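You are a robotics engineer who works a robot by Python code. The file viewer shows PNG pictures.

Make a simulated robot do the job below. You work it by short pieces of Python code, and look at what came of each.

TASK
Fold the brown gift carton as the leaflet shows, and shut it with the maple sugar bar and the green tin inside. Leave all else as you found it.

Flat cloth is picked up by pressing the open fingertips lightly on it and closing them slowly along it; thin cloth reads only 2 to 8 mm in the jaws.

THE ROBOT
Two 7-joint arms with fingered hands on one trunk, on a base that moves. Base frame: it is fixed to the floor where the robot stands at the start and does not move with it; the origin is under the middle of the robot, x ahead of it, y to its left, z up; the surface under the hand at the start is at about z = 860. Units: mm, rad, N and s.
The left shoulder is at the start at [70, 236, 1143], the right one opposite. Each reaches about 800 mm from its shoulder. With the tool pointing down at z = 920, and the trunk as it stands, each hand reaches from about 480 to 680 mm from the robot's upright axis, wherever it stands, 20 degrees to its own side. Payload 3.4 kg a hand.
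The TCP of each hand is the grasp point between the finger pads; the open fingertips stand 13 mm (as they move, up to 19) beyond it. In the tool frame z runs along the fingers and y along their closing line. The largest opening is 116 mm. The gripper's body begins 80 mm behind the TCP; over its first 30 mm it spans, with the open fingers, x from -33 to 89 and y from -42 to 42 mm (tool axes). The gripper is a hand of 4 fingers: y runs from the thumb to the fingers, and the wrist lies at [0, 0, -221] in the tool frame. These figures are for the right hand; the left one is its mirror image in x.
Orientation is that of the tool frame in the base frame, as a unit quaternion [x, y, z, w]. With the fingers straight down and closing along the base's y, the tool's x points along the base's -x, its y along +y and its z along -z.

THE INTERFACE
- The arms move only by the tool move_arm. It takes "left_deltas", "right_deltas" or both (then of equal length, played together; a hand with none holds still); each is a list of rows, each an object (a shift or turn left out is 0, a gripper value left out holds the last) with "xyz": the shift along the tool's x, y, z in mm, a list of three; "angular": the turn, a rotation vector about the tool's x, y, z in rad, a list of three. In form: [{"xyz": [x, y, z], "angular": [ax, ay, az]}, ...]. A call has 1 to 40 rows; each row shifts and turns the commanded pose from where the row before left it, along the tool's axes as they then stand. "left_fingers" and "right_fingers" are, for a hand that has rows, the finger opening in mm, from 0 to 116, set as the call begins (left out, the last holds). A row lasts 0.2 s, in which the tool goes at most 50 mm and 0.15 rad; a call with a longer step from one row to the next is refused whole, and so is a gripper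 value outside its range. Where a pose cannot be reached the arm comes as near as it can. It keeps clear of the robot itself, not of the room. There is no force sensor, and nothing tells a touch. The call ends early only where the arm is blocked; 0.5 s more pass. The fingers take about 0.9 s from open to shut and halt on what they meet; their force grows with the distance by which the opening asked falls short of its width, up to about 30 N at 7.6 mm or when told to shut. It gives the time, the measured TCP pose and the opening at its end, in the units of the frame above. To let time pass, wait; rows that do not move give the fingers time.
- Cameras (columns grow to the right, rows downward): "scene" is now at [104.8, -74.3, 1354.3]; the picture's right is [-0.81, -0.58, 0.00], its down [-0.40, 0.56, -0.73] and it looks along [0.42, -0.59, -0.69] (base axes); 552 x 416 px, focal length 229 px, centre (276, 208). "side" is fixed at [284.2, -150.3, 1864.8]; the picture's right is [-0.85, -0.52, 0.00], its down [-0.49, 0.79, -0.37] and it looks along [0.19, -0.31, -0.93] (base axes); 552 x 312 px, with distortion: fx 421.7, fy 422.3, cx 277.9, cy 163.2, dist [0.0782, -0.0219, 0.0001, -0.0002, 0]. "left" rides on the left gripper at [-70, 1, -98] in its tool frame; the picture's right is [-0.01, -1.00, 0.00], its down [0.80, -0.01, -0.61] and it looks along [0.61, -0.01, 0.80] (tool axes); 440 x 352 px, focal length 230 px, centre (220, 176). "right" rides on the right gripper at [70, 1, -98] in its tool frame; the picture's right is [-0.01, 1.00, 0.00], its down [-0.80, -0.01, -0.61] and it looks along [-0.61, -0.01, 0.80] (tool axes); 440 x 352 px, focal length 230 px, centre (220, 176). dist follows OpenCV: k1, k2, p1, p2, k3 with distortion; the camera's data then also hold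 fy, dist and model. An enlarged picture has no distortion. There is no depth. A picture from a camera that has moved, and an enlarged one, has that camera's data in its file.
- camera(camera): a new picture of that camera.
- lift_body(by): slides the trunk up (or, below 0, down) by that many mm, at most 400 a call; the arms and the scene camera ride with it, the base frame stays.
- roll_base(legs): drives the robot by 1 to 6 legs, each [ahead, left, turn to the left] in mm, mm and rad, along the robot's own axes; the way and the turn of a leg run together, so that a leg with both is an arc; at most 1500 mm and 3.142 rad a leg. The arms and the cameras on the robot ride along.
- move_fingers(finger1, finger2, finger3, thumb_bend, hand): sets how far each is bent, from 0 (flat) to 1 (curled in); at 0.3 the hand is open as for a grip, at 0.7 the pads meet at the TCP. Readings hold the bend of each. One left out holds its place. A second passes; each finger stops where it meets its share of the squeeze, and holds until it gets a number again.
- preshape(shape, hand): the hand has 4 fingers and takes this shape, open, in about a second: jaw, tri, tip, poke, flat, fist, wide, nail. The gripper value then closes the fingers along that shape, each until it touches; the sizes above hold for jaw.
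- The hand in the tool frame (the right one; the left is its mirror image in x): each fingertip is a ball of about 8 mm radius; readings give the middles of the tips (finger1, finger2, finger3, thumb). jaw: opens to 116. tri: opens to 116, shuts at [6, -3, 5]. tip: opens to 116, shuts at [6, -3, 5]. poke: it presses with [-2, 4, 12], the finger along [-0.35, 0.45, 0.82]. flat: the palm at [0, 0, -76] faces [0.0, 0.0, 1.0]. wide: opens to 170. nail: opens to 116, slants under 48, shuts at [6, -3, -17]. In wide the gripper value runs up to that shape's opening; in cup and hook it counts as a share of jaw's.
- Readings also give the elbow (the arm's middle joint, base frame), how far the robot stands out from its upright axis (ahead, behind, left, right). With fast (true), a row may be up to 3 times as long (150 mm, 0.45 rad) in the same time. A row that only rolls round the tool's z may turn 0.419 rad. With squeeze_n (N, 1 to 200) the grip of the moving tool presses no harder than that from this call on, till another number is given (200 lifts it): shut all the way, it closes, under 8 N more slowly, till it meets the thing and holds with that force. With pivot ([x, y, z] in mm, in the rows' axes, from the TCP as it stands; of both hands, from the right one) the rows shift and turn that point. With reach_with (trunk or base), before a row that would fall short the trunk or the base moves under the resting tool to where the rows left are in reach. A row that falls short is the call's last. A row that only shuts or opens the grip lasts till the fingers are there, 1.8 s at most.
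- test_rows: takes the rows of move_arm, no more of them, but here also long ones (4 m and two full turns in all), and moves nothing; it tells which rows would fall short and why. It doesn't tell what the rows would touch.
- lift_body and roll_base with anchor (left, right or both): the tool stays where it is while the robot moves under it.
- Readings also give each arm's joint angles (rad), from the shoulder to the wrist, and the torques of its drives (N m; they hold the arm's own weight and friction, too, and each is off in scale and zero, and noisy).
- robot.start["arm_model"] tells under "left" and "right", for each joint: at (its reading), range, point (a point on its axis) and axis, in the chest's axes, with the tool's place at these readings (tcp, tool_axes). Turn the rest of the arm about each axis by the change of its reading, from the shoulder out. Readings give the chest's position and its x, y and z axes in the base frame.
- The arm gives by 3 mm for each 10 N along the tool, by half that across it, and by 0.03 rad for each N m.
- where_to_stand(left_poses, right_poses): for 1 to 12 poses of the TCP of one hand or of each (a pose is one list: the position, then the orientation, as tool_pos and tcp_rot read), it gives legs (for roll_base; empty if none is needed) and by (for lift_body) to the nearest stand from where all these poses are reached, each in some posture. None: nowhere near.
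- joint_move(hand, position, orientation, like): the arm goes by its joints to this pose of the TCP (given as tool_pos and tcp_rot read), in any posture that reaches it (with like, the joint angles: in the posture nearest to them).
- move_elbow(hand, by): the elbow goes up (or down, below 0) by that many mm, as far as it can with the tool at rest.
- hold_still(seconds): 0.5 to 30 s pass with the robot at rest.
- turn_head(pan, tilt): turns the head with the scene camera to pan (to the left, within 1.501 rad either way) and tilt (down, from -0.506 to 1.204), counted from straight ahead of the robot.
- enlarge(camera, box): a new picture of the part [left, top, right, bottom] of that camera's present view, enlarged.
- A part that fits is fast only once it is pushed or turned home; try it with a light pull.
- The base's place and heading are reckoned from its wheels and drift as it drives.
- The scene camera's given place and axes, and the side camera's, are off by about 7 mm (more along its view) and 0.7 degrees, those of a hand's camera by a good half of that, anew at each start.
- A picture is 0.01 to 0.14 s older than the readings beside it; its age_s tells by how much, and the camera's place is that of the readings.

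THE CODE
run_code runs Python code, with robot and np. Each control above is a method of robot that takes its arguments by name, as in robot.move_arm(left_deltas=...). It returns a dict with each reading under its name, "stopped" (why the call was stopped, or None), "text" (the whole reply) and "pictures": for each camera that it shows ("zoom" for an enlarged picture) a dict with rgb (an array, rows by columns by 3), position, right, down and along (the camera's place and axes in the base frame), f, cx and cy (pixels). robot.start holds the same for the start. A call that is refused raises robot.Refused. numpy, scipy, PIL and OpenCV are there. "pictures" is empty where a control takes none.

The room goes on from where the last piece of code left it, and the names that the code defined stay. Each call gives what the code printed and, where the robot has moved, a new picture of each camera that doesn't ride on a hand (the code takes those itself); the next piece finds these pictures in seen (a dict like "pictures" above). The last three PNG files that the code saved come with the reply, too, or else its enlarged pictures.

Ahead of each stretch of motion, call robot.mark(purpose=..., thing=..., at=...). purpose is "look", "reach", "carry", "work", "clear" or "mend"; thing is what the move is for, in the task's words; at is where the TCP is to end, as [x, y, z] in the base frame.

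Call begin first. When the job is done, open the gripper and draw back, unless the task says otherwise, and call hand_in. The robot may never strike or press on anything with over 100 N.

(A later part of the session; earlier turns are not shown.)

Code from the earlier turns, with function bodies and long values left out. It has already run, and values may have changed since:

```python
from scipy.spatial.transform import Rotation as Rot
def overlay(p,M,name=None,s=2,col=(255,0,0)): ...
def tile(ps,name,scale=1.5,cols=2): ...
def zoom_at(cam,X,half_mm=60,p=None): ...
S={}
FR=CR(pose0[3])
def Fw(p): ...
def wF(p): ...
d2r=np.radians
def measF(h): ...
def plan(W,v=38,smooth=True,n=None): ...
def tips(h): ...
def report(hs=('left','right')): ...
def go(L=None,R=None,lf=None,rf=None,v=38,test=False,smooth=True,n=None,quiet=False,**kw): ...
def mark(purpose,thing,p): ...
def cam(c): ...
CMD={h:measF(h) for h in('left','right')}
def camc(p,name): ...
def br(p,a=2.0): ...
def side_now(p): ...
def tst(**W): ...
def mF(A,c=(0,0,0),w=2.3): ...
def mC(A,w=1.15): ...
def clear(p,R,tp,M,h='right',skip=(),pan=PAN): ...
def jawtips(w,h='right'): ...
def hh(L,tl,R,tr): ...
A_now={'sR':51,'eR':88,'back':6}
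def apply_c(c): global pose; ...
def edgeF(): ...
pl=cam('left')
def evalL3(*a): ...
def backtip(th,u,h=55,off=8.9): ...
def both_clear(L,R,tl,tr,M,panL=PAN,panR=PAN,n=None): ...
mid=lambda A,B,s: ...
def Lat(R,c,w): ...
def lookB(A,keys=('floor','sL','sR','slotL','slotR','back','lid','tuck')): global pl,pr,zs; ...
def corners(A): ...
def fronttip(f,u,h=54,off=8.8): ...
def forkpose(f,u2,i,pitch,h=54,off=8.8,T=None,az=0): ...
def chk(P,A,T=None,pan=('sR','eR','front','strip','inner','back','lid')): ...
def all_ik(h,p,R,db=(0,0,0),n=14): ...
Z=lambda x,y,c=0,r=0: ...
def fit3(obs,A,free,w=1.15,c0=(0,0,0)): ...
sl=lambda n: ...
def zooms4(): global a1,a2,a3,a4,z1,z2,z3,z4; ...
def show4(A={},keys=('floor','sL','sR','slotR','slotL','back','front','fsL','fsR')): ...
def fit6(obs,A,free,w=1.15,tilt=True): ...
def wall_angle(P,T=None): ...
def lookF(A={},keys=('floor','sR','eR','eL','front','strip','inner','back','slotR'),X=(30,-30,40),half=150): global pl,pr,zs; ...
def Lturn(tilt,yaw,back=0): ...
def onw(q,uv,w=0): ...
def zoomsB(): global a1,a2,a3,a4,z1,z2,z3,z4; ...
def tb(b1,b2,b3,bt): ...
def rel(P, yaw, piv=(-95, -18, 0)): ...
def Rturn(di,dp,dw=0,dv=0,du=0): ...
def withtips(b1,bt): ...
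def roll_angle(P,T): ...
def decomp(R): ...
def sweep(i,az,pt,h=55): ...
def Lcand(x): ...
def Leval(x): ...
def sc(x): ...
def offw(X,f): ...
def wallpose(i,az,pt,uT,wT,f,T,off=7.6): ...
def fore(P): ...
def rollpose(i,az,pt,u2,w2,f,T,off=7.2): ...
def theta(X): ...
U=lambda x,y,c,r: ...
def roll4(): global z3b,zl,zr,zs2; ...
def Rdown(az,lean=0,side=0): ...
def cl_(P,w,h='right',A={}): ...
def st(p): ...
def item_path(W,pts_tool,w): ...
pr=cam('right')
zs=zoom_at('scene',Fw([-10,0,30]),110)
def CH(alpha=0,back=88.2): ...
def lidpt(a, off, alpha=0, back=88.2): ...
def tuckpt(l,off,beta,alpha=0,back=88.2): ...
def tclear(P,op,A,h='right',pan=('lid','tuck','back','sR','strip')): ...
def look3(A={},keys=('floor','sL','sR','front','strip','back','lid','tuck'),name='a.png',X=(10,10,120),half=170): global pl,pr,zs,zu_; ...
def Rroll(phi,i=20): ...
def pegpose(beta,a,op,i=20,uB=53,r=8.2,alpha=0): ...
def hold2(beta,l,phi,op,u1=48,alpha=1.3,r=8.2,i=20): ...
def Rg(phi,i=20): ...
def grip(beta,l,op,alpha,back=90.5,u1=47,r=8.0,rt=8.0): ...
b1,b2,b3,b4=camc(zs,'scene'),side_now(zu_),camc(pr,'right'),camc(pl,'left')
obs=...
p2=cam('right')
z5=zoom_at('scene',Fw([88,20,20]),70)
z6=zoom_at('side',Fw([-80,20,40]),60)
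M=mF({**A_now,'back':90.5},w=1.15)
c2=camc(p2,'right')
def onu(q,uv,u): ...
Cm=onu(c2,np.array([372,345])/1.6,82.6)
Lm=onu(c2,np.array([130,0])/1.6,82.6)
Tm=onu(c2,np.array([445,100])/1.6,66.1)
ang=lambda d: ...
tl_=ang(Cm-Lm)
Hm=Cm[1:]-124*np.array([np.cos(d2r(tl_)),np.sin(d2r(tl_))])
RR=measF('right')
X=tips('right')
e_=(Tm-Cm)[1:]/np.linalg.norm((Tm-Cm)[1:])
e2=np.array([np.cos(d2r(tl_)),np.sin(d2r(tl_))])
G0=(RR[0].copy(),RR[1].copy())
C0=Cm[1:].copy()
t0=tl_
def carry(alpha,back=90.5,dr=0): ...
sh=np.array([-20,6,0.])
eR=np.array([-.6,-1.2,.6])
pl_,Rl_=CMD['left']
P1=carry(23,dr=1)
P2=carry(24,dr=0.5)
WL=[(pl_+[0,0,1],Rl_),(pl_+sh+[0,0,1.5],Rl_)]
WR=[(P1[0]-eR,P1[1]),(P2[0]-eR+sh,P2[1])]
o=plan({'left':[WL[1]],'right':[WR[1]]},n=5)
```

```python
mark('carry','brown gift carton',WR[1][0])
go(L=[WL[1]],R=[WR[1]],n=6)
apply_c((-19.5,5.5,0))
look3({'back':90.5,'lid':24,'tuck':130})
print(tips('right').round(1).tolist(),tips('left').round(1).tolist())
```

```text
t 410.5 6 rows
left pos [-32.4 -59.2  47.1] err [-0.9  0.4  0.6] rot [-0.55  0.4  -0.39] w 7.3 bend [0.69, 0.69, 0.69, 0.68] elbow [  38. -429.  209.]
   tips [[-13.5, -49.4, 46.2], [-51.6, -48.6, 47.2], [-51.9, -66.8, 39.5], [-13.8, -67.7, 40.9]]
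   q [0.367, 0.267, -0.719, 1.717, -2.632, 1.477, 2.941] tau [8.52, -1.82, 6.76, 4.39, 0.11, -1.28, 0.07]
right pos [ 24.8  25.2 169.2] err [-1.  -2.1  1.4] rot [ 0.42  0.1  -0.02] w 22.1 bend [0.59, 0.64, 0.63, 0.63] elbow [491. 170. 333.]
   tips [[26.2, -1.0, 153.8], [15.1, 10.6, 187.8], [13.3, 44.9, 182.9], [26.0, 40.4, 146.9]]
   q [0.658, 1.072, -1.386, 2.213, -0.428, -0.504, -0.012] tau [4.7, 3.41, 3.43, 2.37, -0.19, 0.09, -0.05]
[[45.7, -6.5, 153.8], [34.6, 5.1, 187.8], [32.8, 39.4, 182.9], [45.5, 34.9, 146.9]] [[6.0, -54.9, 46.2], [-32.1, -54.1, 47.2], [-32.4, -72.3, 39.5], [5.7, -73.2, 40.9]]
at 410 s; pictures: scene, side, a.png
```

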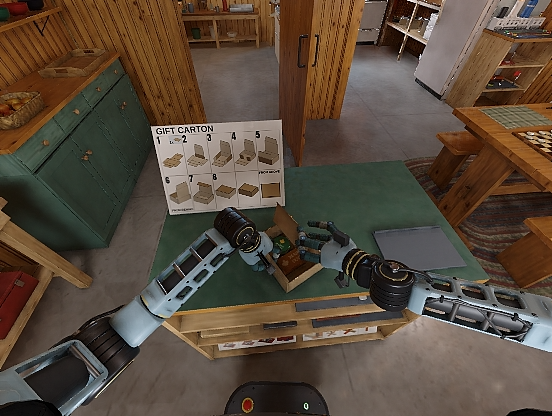

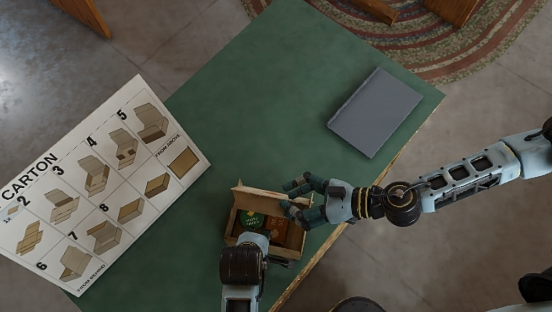

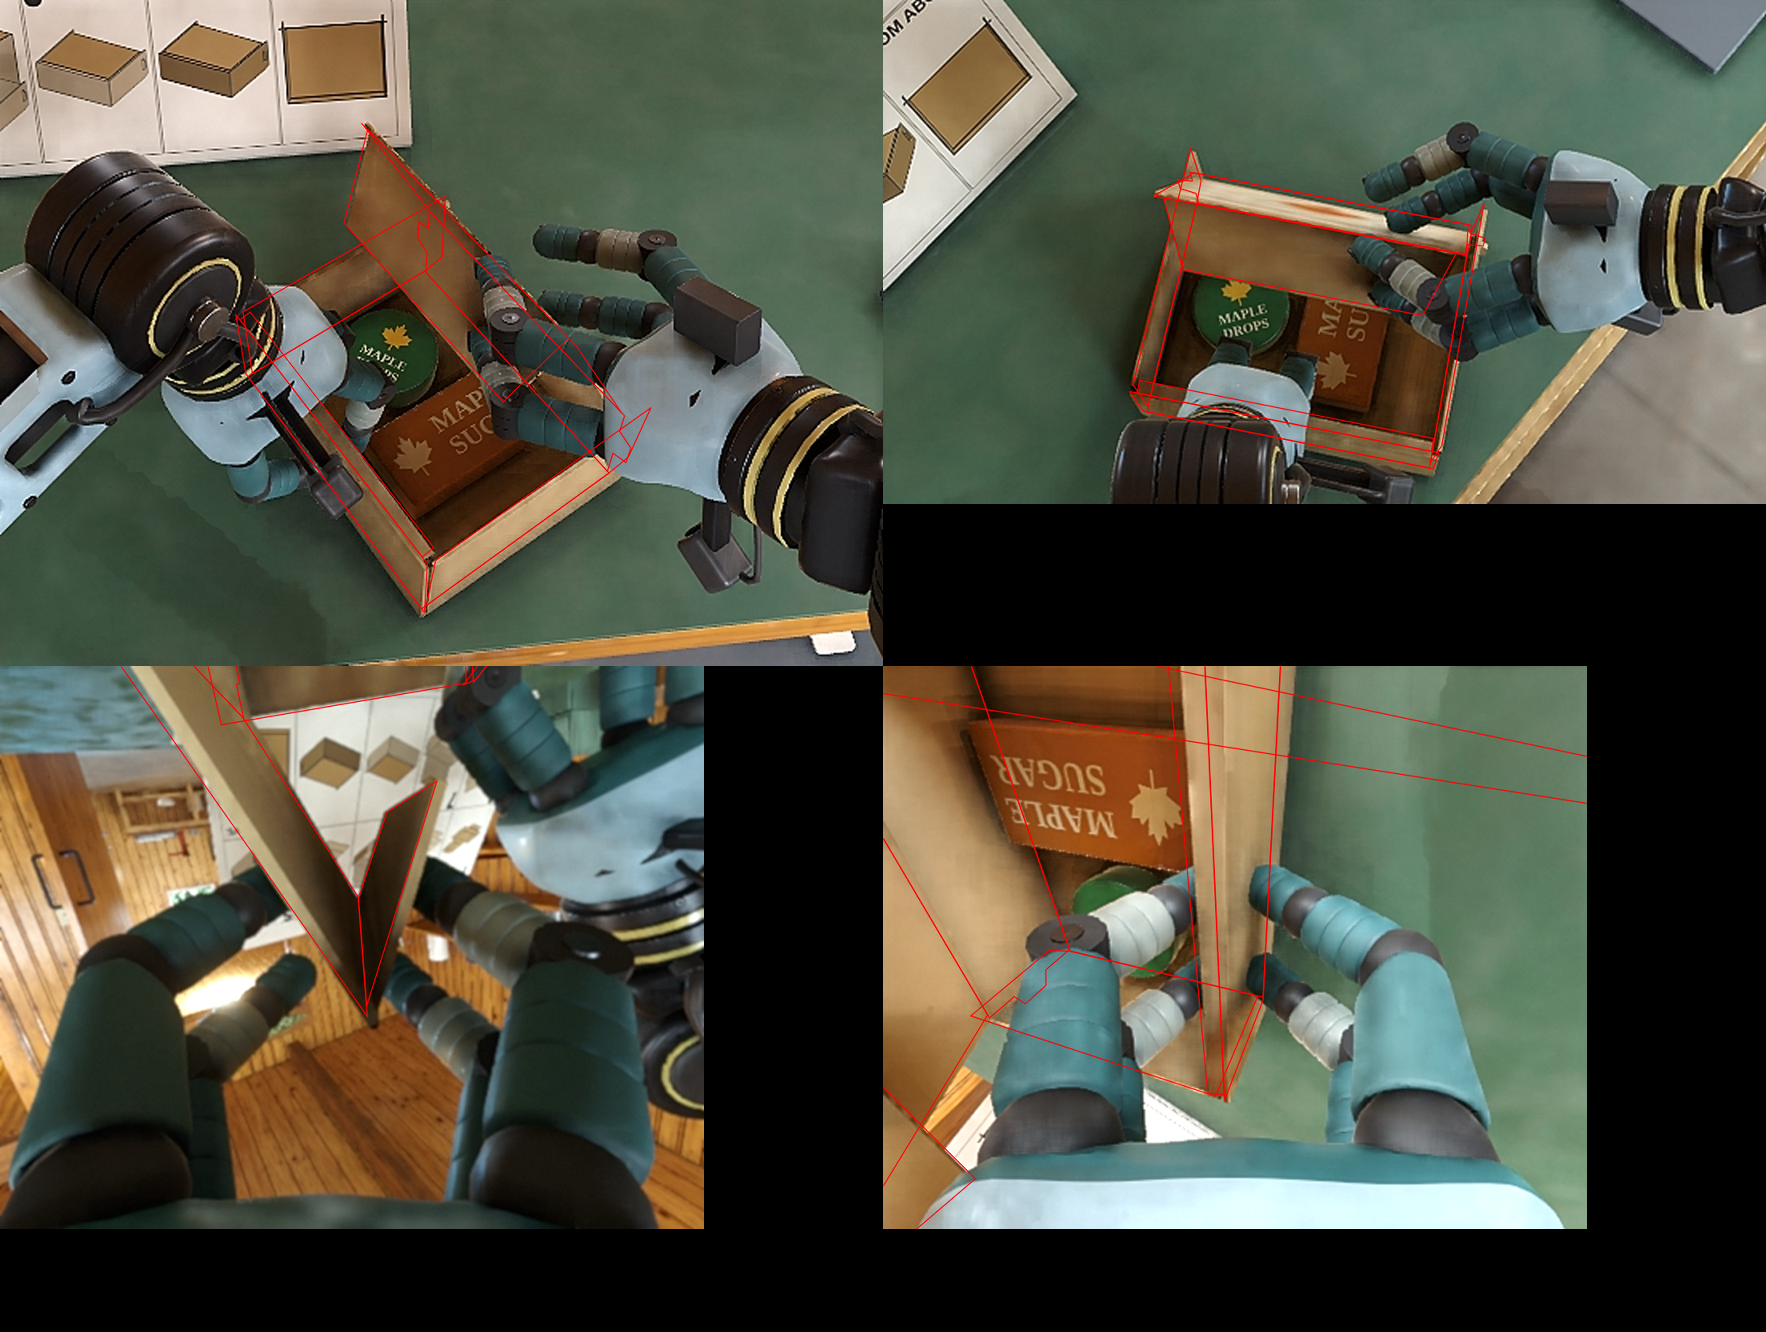

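```python
import inspect
report()
look3({'back':90.5,'lid':24,'tuck':130})
for al in [24,30,40,50,60,65,69,72,76]:
    H,C,t=CH(al,90.5); P=carry(al); tp=tuckpt(54,0,130,al,90.5)
    print(al,'C',C.round(1),'tucktip',tp.round(1),'TCP',P[0].round(1),tclear(P,22,{'back':90.5,'lid':al,'tuck':130},pan=('sR','strip','front','inner','sL')))
```

```text
left pos [-12.9 -64.7  47.1] err [-0.9  0.4  0.6] rot [-0.55  0.4  -0.39] w 7.3 bend [0.69, 0.69, 0.69, 0.68] elbow [  57. -435.  209.]
   tips [[6.0, -54.9, 46.2], [-32.1, -54.1, 47.2], [-32.4, -72.3, 39.5], [5.7, -73.2, 40.9]]
   q [0.367, 0.267, -0.719, 1.717, -2.632, 1.477, 2.941] tau [8.52, -1.82, 6.76, 4.39, 0.11, -1.28, 0.07]
right pos [ 44.3  19.7 169.2] err [-1.  -2.1  1.4] rot [ 0.42  0.1  -0.02] w 22.1 bend [0.59, 0.64, 0.63, 0.63] elbow [511. 164. 333.]
   tips [[45.7, -6.5, 153.8], [34.6, 5.1, 187.8], [32.8, 39.4, 182.9], [45.5, 34.9, 146.9]]
   q [0.658, 1.072, -1.386, 2.213, -0.428, -0.504, -0.012] tau [4.7, 3.41, 3.43, 2.37, -0.19, 0.09, -0.05]
24 C [ 14.8 178. ] tucktip [ -8.4 129.2] TCP [ 45.2  20.3 168. ] {'1': ('sR', 86.3, '1d0.1'), '2': ('sR', 123.9, '2d0.1'), '3': ('sR', 116.5, '3d0.7'), 'T': ('sR', 79.0, 'Td0.6'), 'rest': ('sR', 94.2, 'cam')}
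30 C [  3.3 172. ] tucktip [-14.7 121.1] TCP [ 45.2   9.8 162.6] {'1': ('sR', 78.7, '1d0.4'), '2': ('strip', 114.4, '2d0.0'), '3': ('sR', 115.0, '3d0.6'), 'T': ('sR', 77.0, 'Td0.4'), 'rest': ('sR', 90.9, 'cam')}
40 C [-14.3 159.4] tucktip [-23.2 106.2] TCP [ 45.2  -6.3 151.4] {'1': ('strip', 61.5, '1d0.7'), '2': ('strip', 93.7, '2d0.1'), '3': ('sR', 108.8, '3d0.3'), 'T': ('sR', 71.2, 'Td0.3'), 'rest': ('sR', 85.1, 'cam')}
50 C [-29.4 144. ] tucktip [-29.  90.] TCP [ 45.2 -20.1 137.5] {'1': ('strip', 39.7, '1d0.9'), '2': ('strip', 71.9, '2d0.3'), '3': ('strip', 96.9, '3d0.0'), 'T': ('sR', 63.2, 'Td0.3'), 'rest': ('sR', 73.6, 'palm')}
60 C [-41.7 126.2] tucktip [-31.8  73.1] TCP [ 45.2 -31.4 121.4] {'1': ('strip', 17.5, '1d0.9'), '2': ('strip', 49.7, '2d0.3'), '3': ('strip', 77.2, '3d0.0'), 'T': ('sR', 53.8, 'Td0.3'), 'rest': ('sR', 56.4, 'palm')}
65 C [-46.6 116.6] tucktip [-32.2  64.5] TCP [ 45.2 -35.9 112.6] {'1': ('strip', 6.6, '1d0.9'), '2': ('strip', 38.7, '2d0.3'), '3': ('strip', 67.1, '3d0.0'), 'T': ('sR', 48.6, 'Td0.3'), 'rest': ('sR', 48.4, 'palm')}
69 C [-49.9 108.6] tucktip [-31.9  57.7] TCP [ 45.2 -39.  105.4] {'1': ('strip', -2.2, '1d0.7'), '2': ('strip', 30.0, '2d0.1'), '3': ('strip', 58.9, '3d0.0'), 'T': ('sR', 44.5, 'Td0.3'), 'rest': ('sR', 42.6, 'palm')}
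72 C [-52.  102.4] tucktip [-31.4  52.5] TCP [ 45.2 -40.9  99.8] {'1': ('strip', -8.8, '1d0.9'), '2': ('strip', 23.3, '2d0.4'), '3': ('strip', 52.8, '3d0.0'), 'T': ('sR', 41.2, 'Td0.4'), 'rest': ('sR', 39.0, 'palm')}
76 C [-54.3  94.1] tucktip [-30.2  45.8] TCP [ 45.2 -43.1  92.3] {'1': ('front', -8.7, '1p0.2'), '2': ('strip', 14.4, '2d0.3'), '3': ('strip', 44.5, '3d0.0'), 'T': ('sR', 36.8, 'Td0.4'), 'rest': ('sR', 35.2, 'palm')}
at 410 s; pictures: a.png
```

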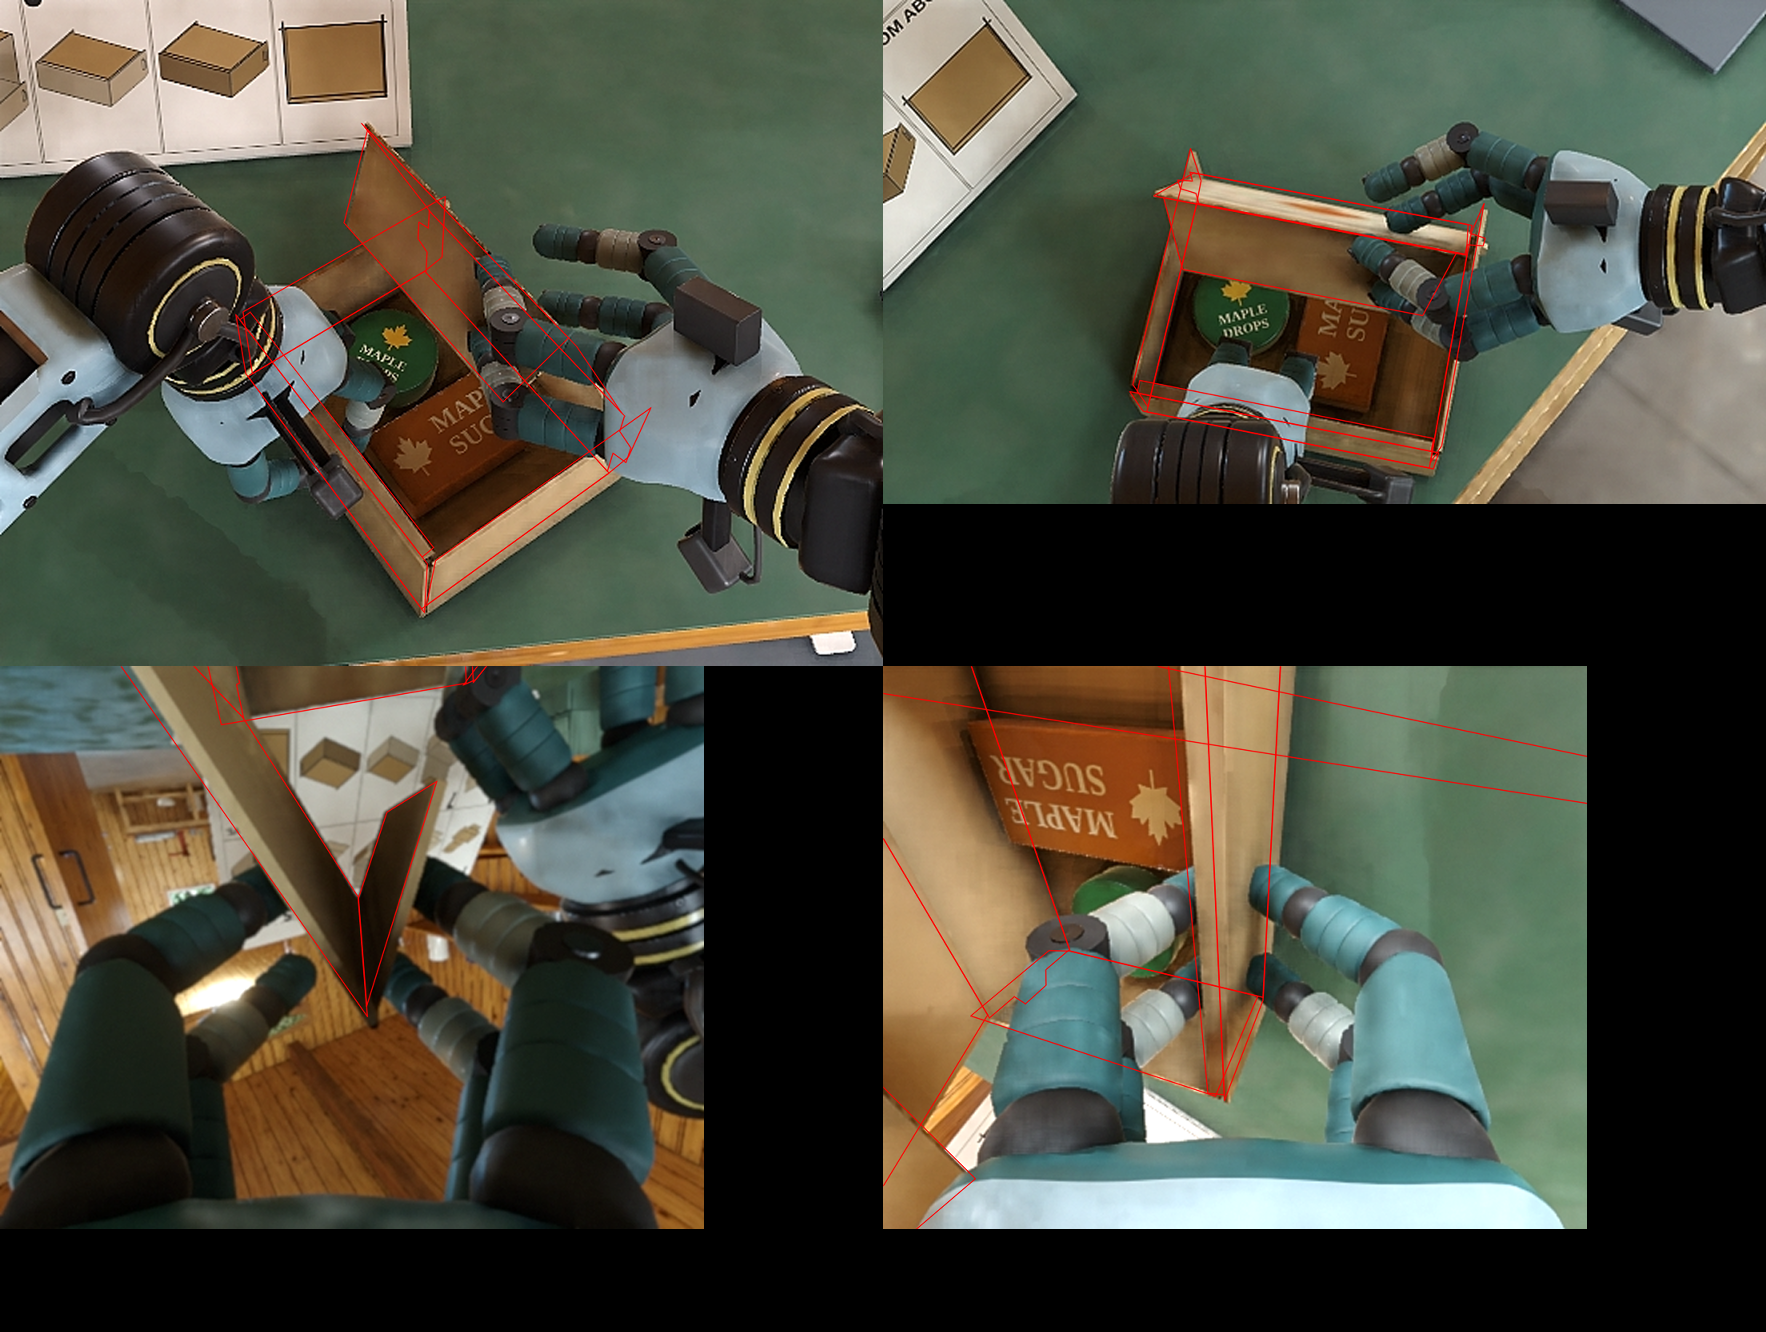

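```python
M=mC({**A_now,'back':90.5,'lid':24,'tuck':130})
p0,R0=CMD['left']
pL1=p0-58*R0[:,2]
WL=[(pL1,R0),((-60,-165,115),Rdown(0,25))]
print(tst(L=WL))
tl=np.array(jawtips(44,'left'),float); tr=np.array(S['right_fingertips'])
o=plan({'left':WL})['left'][0]
for p,R in [CMD['left']]+o:
    c=clear(p,R,tl,M,'left'); k=min(c,key=lambda k:c[k][0]); print(p.round(0),k,c[k],'tuck',c['tuck'],'hh',hh((p,R),tl,CMD['right'],tr))
zs0=zoom_at('scene',Fw((10,10,80)),170); zu0=zoom_at('side',Fw((10,10,80)),136)
```

```text
every row is in reach
[-12. -65.  46.] front (14.8, '3d0.0') tuck (26.8, '2p0.2') hh (52.4, '1p0.3', '1d0.0')
[-12. -68.  62.] strip (13.8, '1d0.0') tuck (18.6, '2d1.0') hh (44.4, '1p0.2', '1d0.0')
[-12. -76.  89.] strip (22.0, '1d0.0') tuck (23.4, '2d0.9') hh (38.3, '1d1.0', '1d0.0')
[-15. -95. 106.] strip (35.3, '2d0.0') tuck (44.9, '2d0.6') hh (53.5, '1d1.0', '1d0.0')
[ -32. -125.  112.] front (51.3, '2d0.0') tuck (76.6, '2d0.4') hh (90.0, '1d0.9', '1d0.0')
[ -50. -151.  115.] front (68.7, '2d0.0') tuck (103.0, '2d0.3') hh (122.4, '1d0.9', '1d0.0')
[ -60. -165.  115.] front (79.7, '1d0.0') tuck (117.6, '1d0.3') hh (140.4, '1d0.9', '1d0.0')
at 410 s; pictures: scene, side, 1636_zoom.png, 1638_zoom.png
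```

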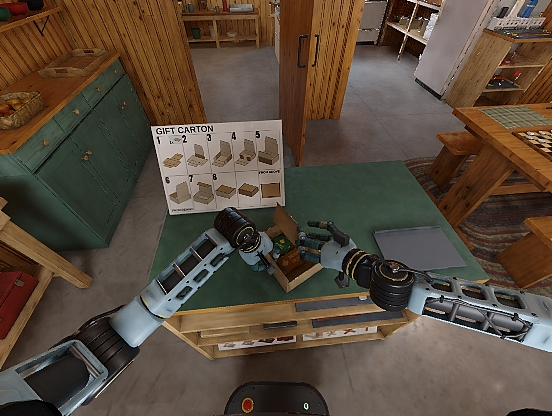

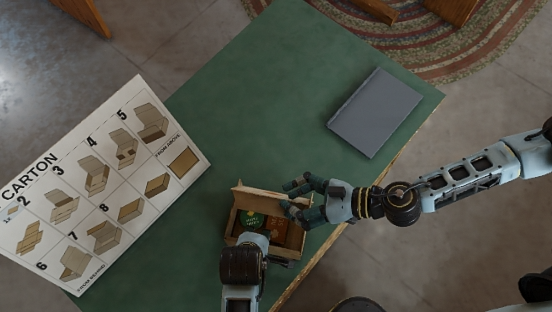

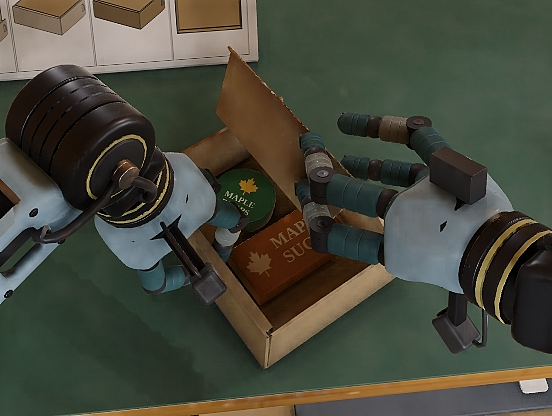

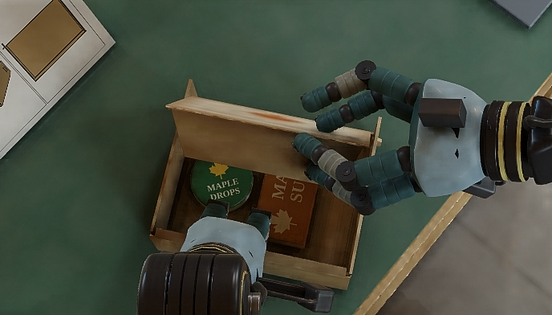

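```python
from PIL import Image
a=robot.enlarge(camera='scene',box=[160,170,290,220])['pictures']['zoom']['rgb']
b=robot.enlarge(camera='scene',box=[208,174,284,212])['pictures']['zoom']['rgb']
import cv2
a=cv2.resize(a,None,fx=2.4,fy=2.4,interpolation=cv2.INTER_CUBIC); b=cv2.resize(b,None,fx=2.4,fy=2.4,interpolation=cv2.INTER_CUBIC)
w=max(a.shape[1],b.shape[1]); im=np.zeros((a.shape[0]+b.shape[0],w,3),np.uint8); im[:a.shape[0],:a.shape[1]]=a; im[a.shape[0]:,:b.shape[1]]=b
Image.fromarray(im).save('leaf.png'); print(im.shape)
```

```text
(1996, 1325, 3)
at 410 s; pictures: leaf.png
```

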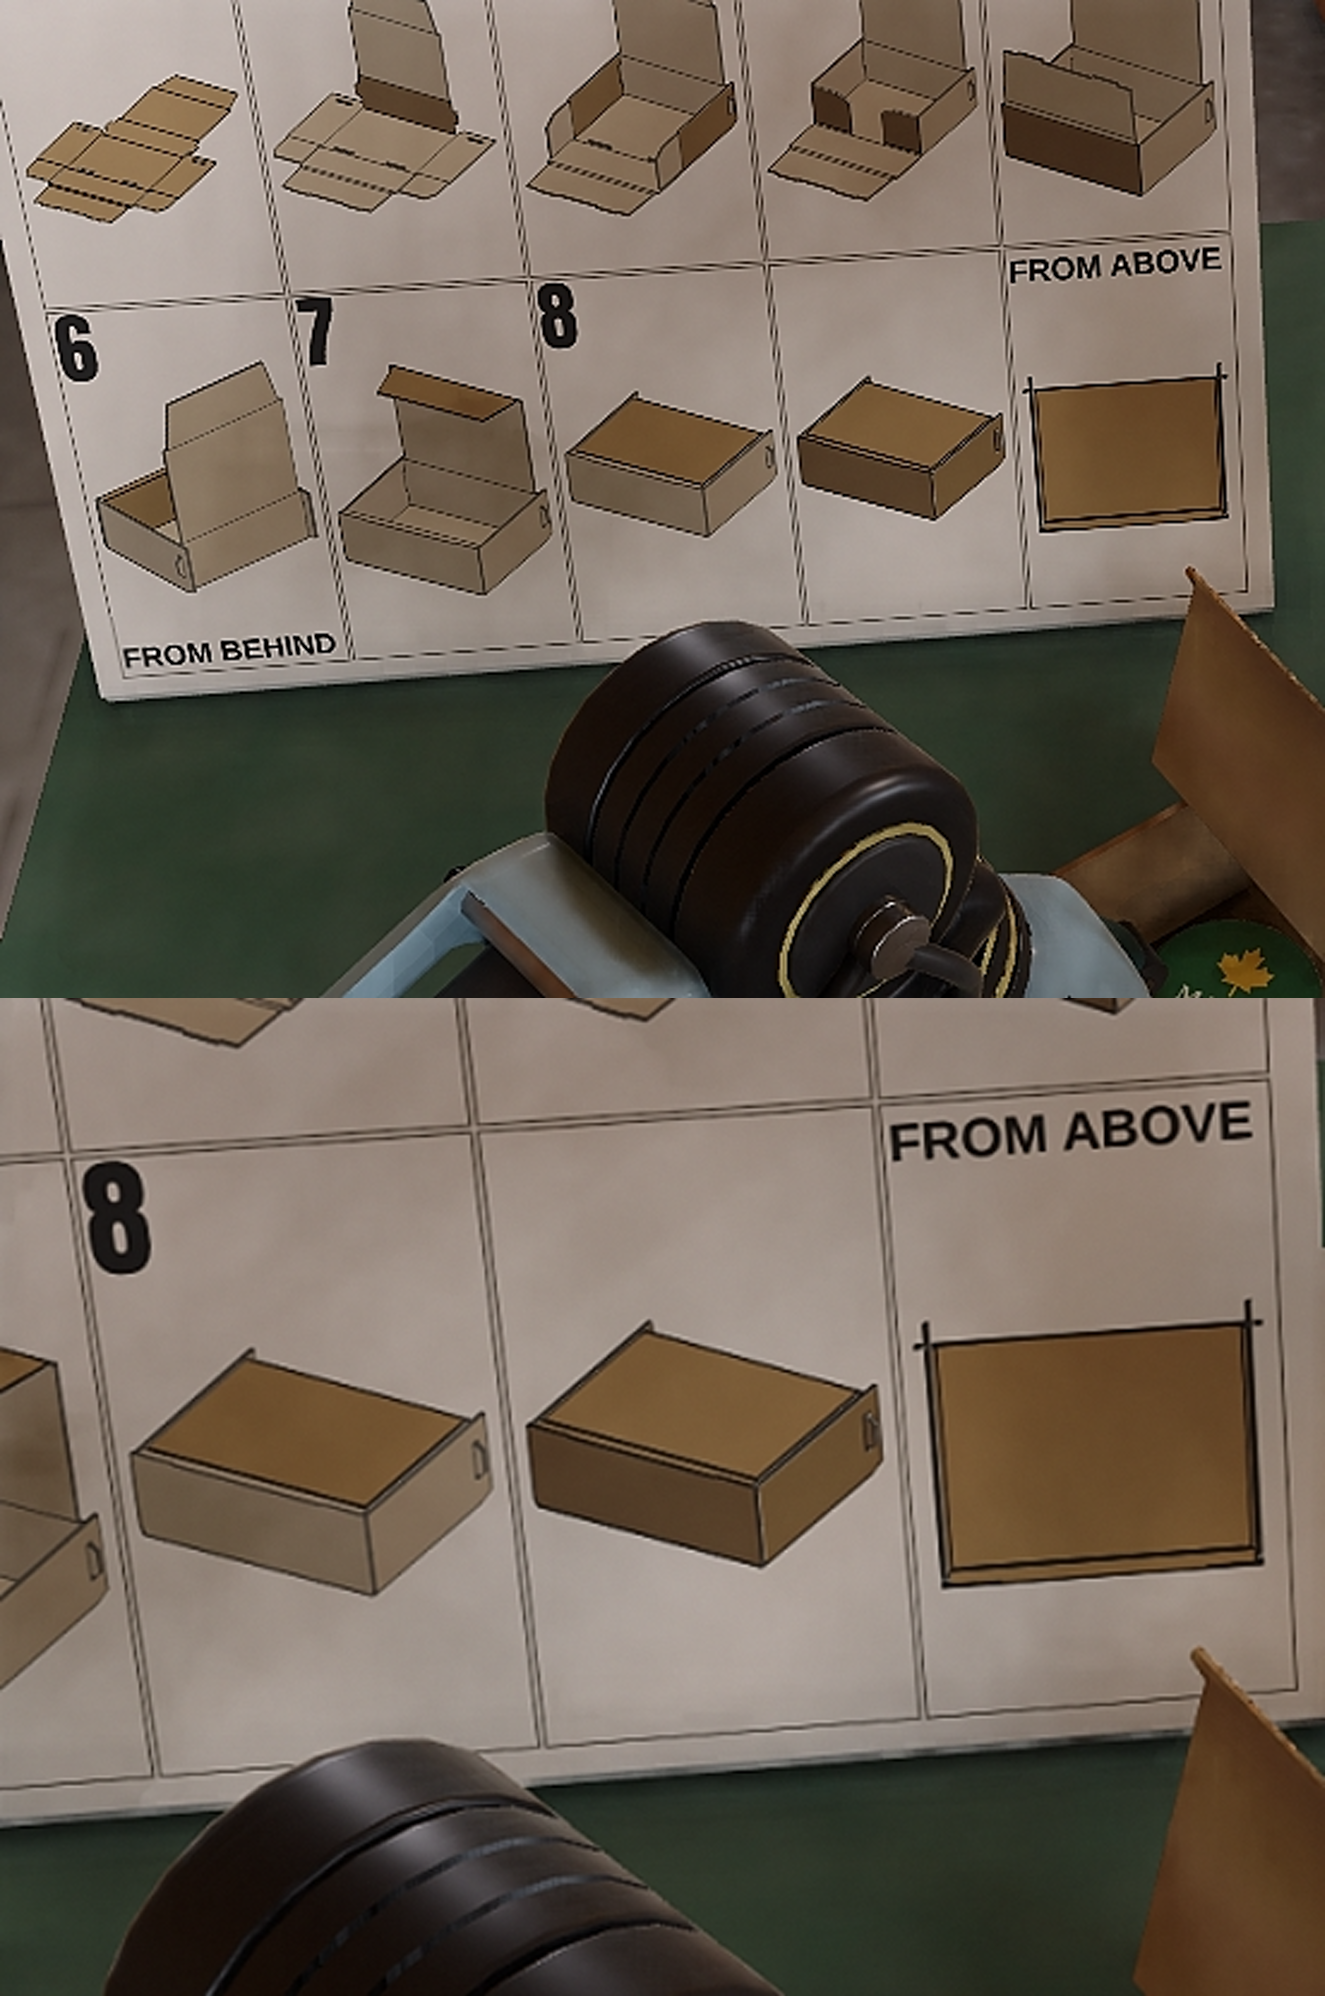

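```python
mark('clear','brown gift carton',CMD['left'][0])
r=go(L=[CMD['left']],lf=44,n=3)
report(['right'])
look3({'back':90.5,'lid':24,'tuck':130})
```

```text
t 412.4 3 rows
left pos [-13.9 -65.4  47.2] err [-1.9 -0.3  0.7] rot [ 0.27  0.35 -0.26] w 45.1 bend [0.55, 0.55, 0.55, 0.54] elbow [  57. -435.  209.]
   tips [[5.1, -35.8, 53.1], [-33.0, -35.2, 52.8], [-33.4, -92.5, 33.0], [5.2, -92.6, 33.0]]
   q [0.358, 0.272, -0.714, 1.724, -2.63, 1.463, 2.937] tau [6.42, -1.37, 4.68, 3.41, 0.27, -0.35, 0.02]
right pos [ 44.3  19.7 168.8] err [-1.1 -2.2  1. ] rot [ 0.23 -0.03 -0.05] w 22.1 bend [0.59, 0.64, 0.63, 0.63] elbow [511. 164. 333.]
   tips [[45.7, -6.7, 153.5], [34.5, 5.1, 187.4], [32.8, 39.4, 182.4], [45.5, 34.8, 146.4]]
   q [0.658, 1.072, -1.386, 2.213, -0.429, -0.504, -0.01] tau [5.03, 3.66, 3.51, 2.5, -0.11, 0.08, -0.06]
at 412 s; pictures: scene, side, a.png
```

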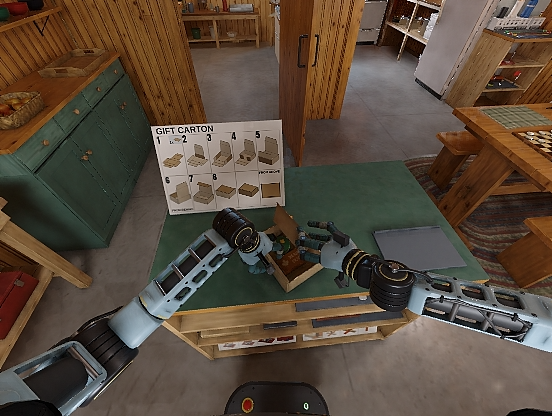

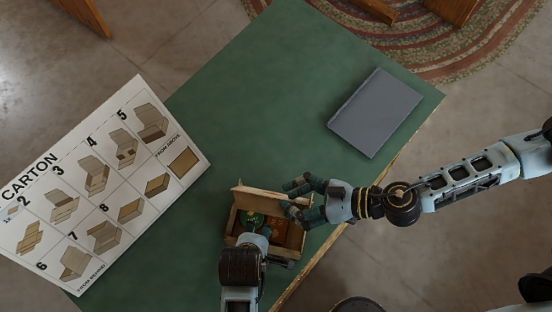

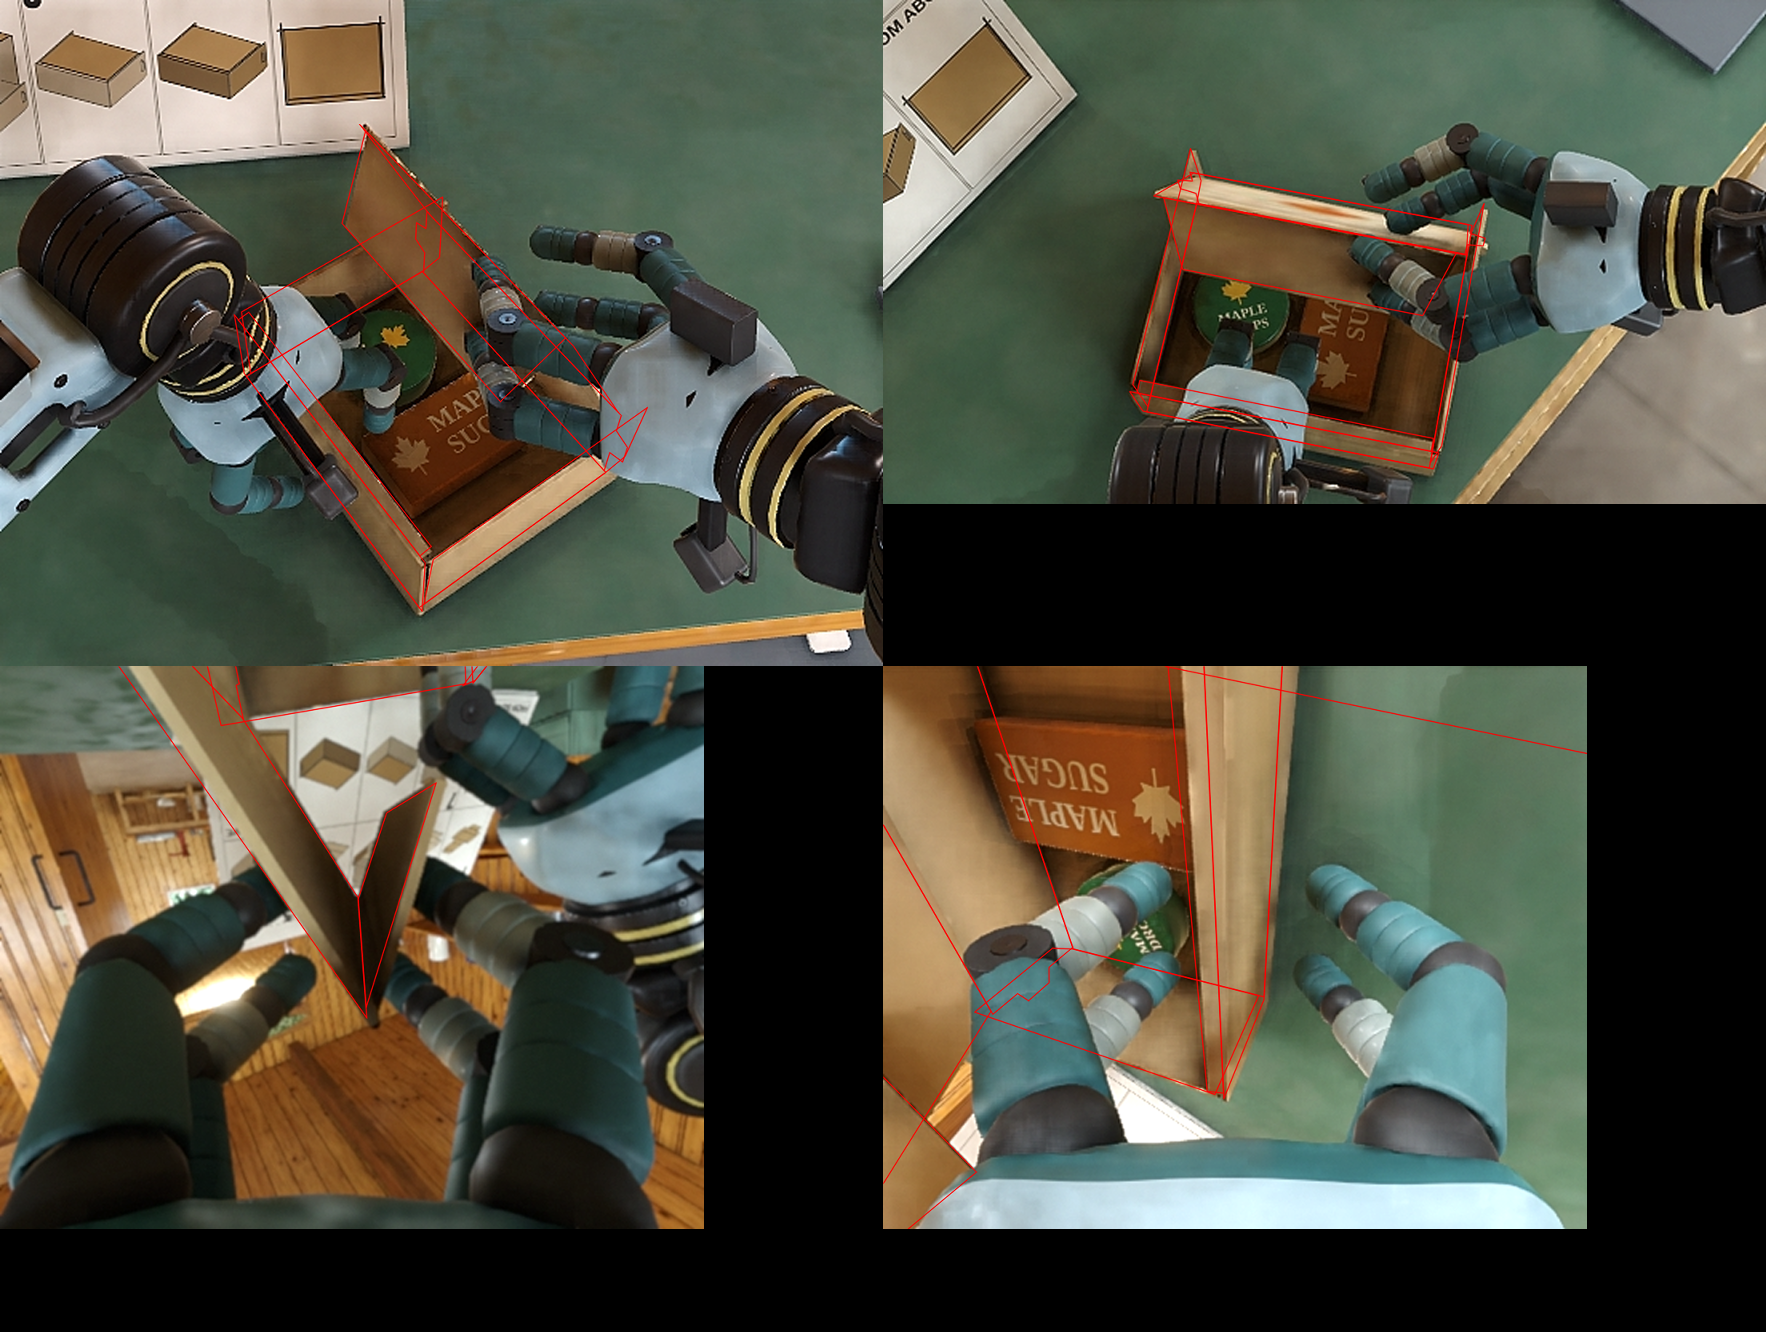

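```python
print(wF(zs['position']).round(0), wF(zu_['position']).round(0))
WL=[(pL1,R0),((-50,-165,115),Rdown(0,25))]
print(tst(L=WL))
mark('clear','brown gift carton',WL[-1][0])
r=go(L=WL,v=30)
report(['right'])
look3({'back':90.5,'lid':24,'tuck':130})
```

```text
[ 267. -228.  656.] [  71. -234. 1005.]
every row is in reach
t 414.8 8 rows
left pos [ -52.  -167.8  116.2] err [-2.  -2.8  1.2] rot [-0.01  0.11 -0.24] w 45.1 bend [0.55, 0.55, 0.55, 0.54] elbow [  49. -531.  226.]
   tips [[-33.4, -138.6, 124.6], [-71.5, -138.5, 124.2], [-71.1, -193.9, 99.7], [-32.5, -193.6, 99.9]]
   q [0.161, 0.571, -0.405, 2.117, -2.382, 1.536, 2.868] tau [5.46, 1.36, 5.25, 3.16, 0.23, -0.46, 0.03]
right pos [ 44.   19.5 170.7] err [-1.3 -2.3  2.9] rot [ 0.23 -0.03 -0.05] w 22.1 bend [0.59, 0.64, 0.63, 0.63] elbow [511. 164. 333.]
   tips [[45.4, -6.8, 155.4], [34.3, 4.9, 189.3], [32.5, 39.3, 184.3], [45.2, 34.6, 148.3]]
   q [0.658, 1.072, -1.386, 2.211, -0.429, -0.503, -0.01] tau [5.23, 3.2, 3.48, 2.71, -0.15, 0.05, -0.04]
at 415 s; pictures: scene, side, a.png
```

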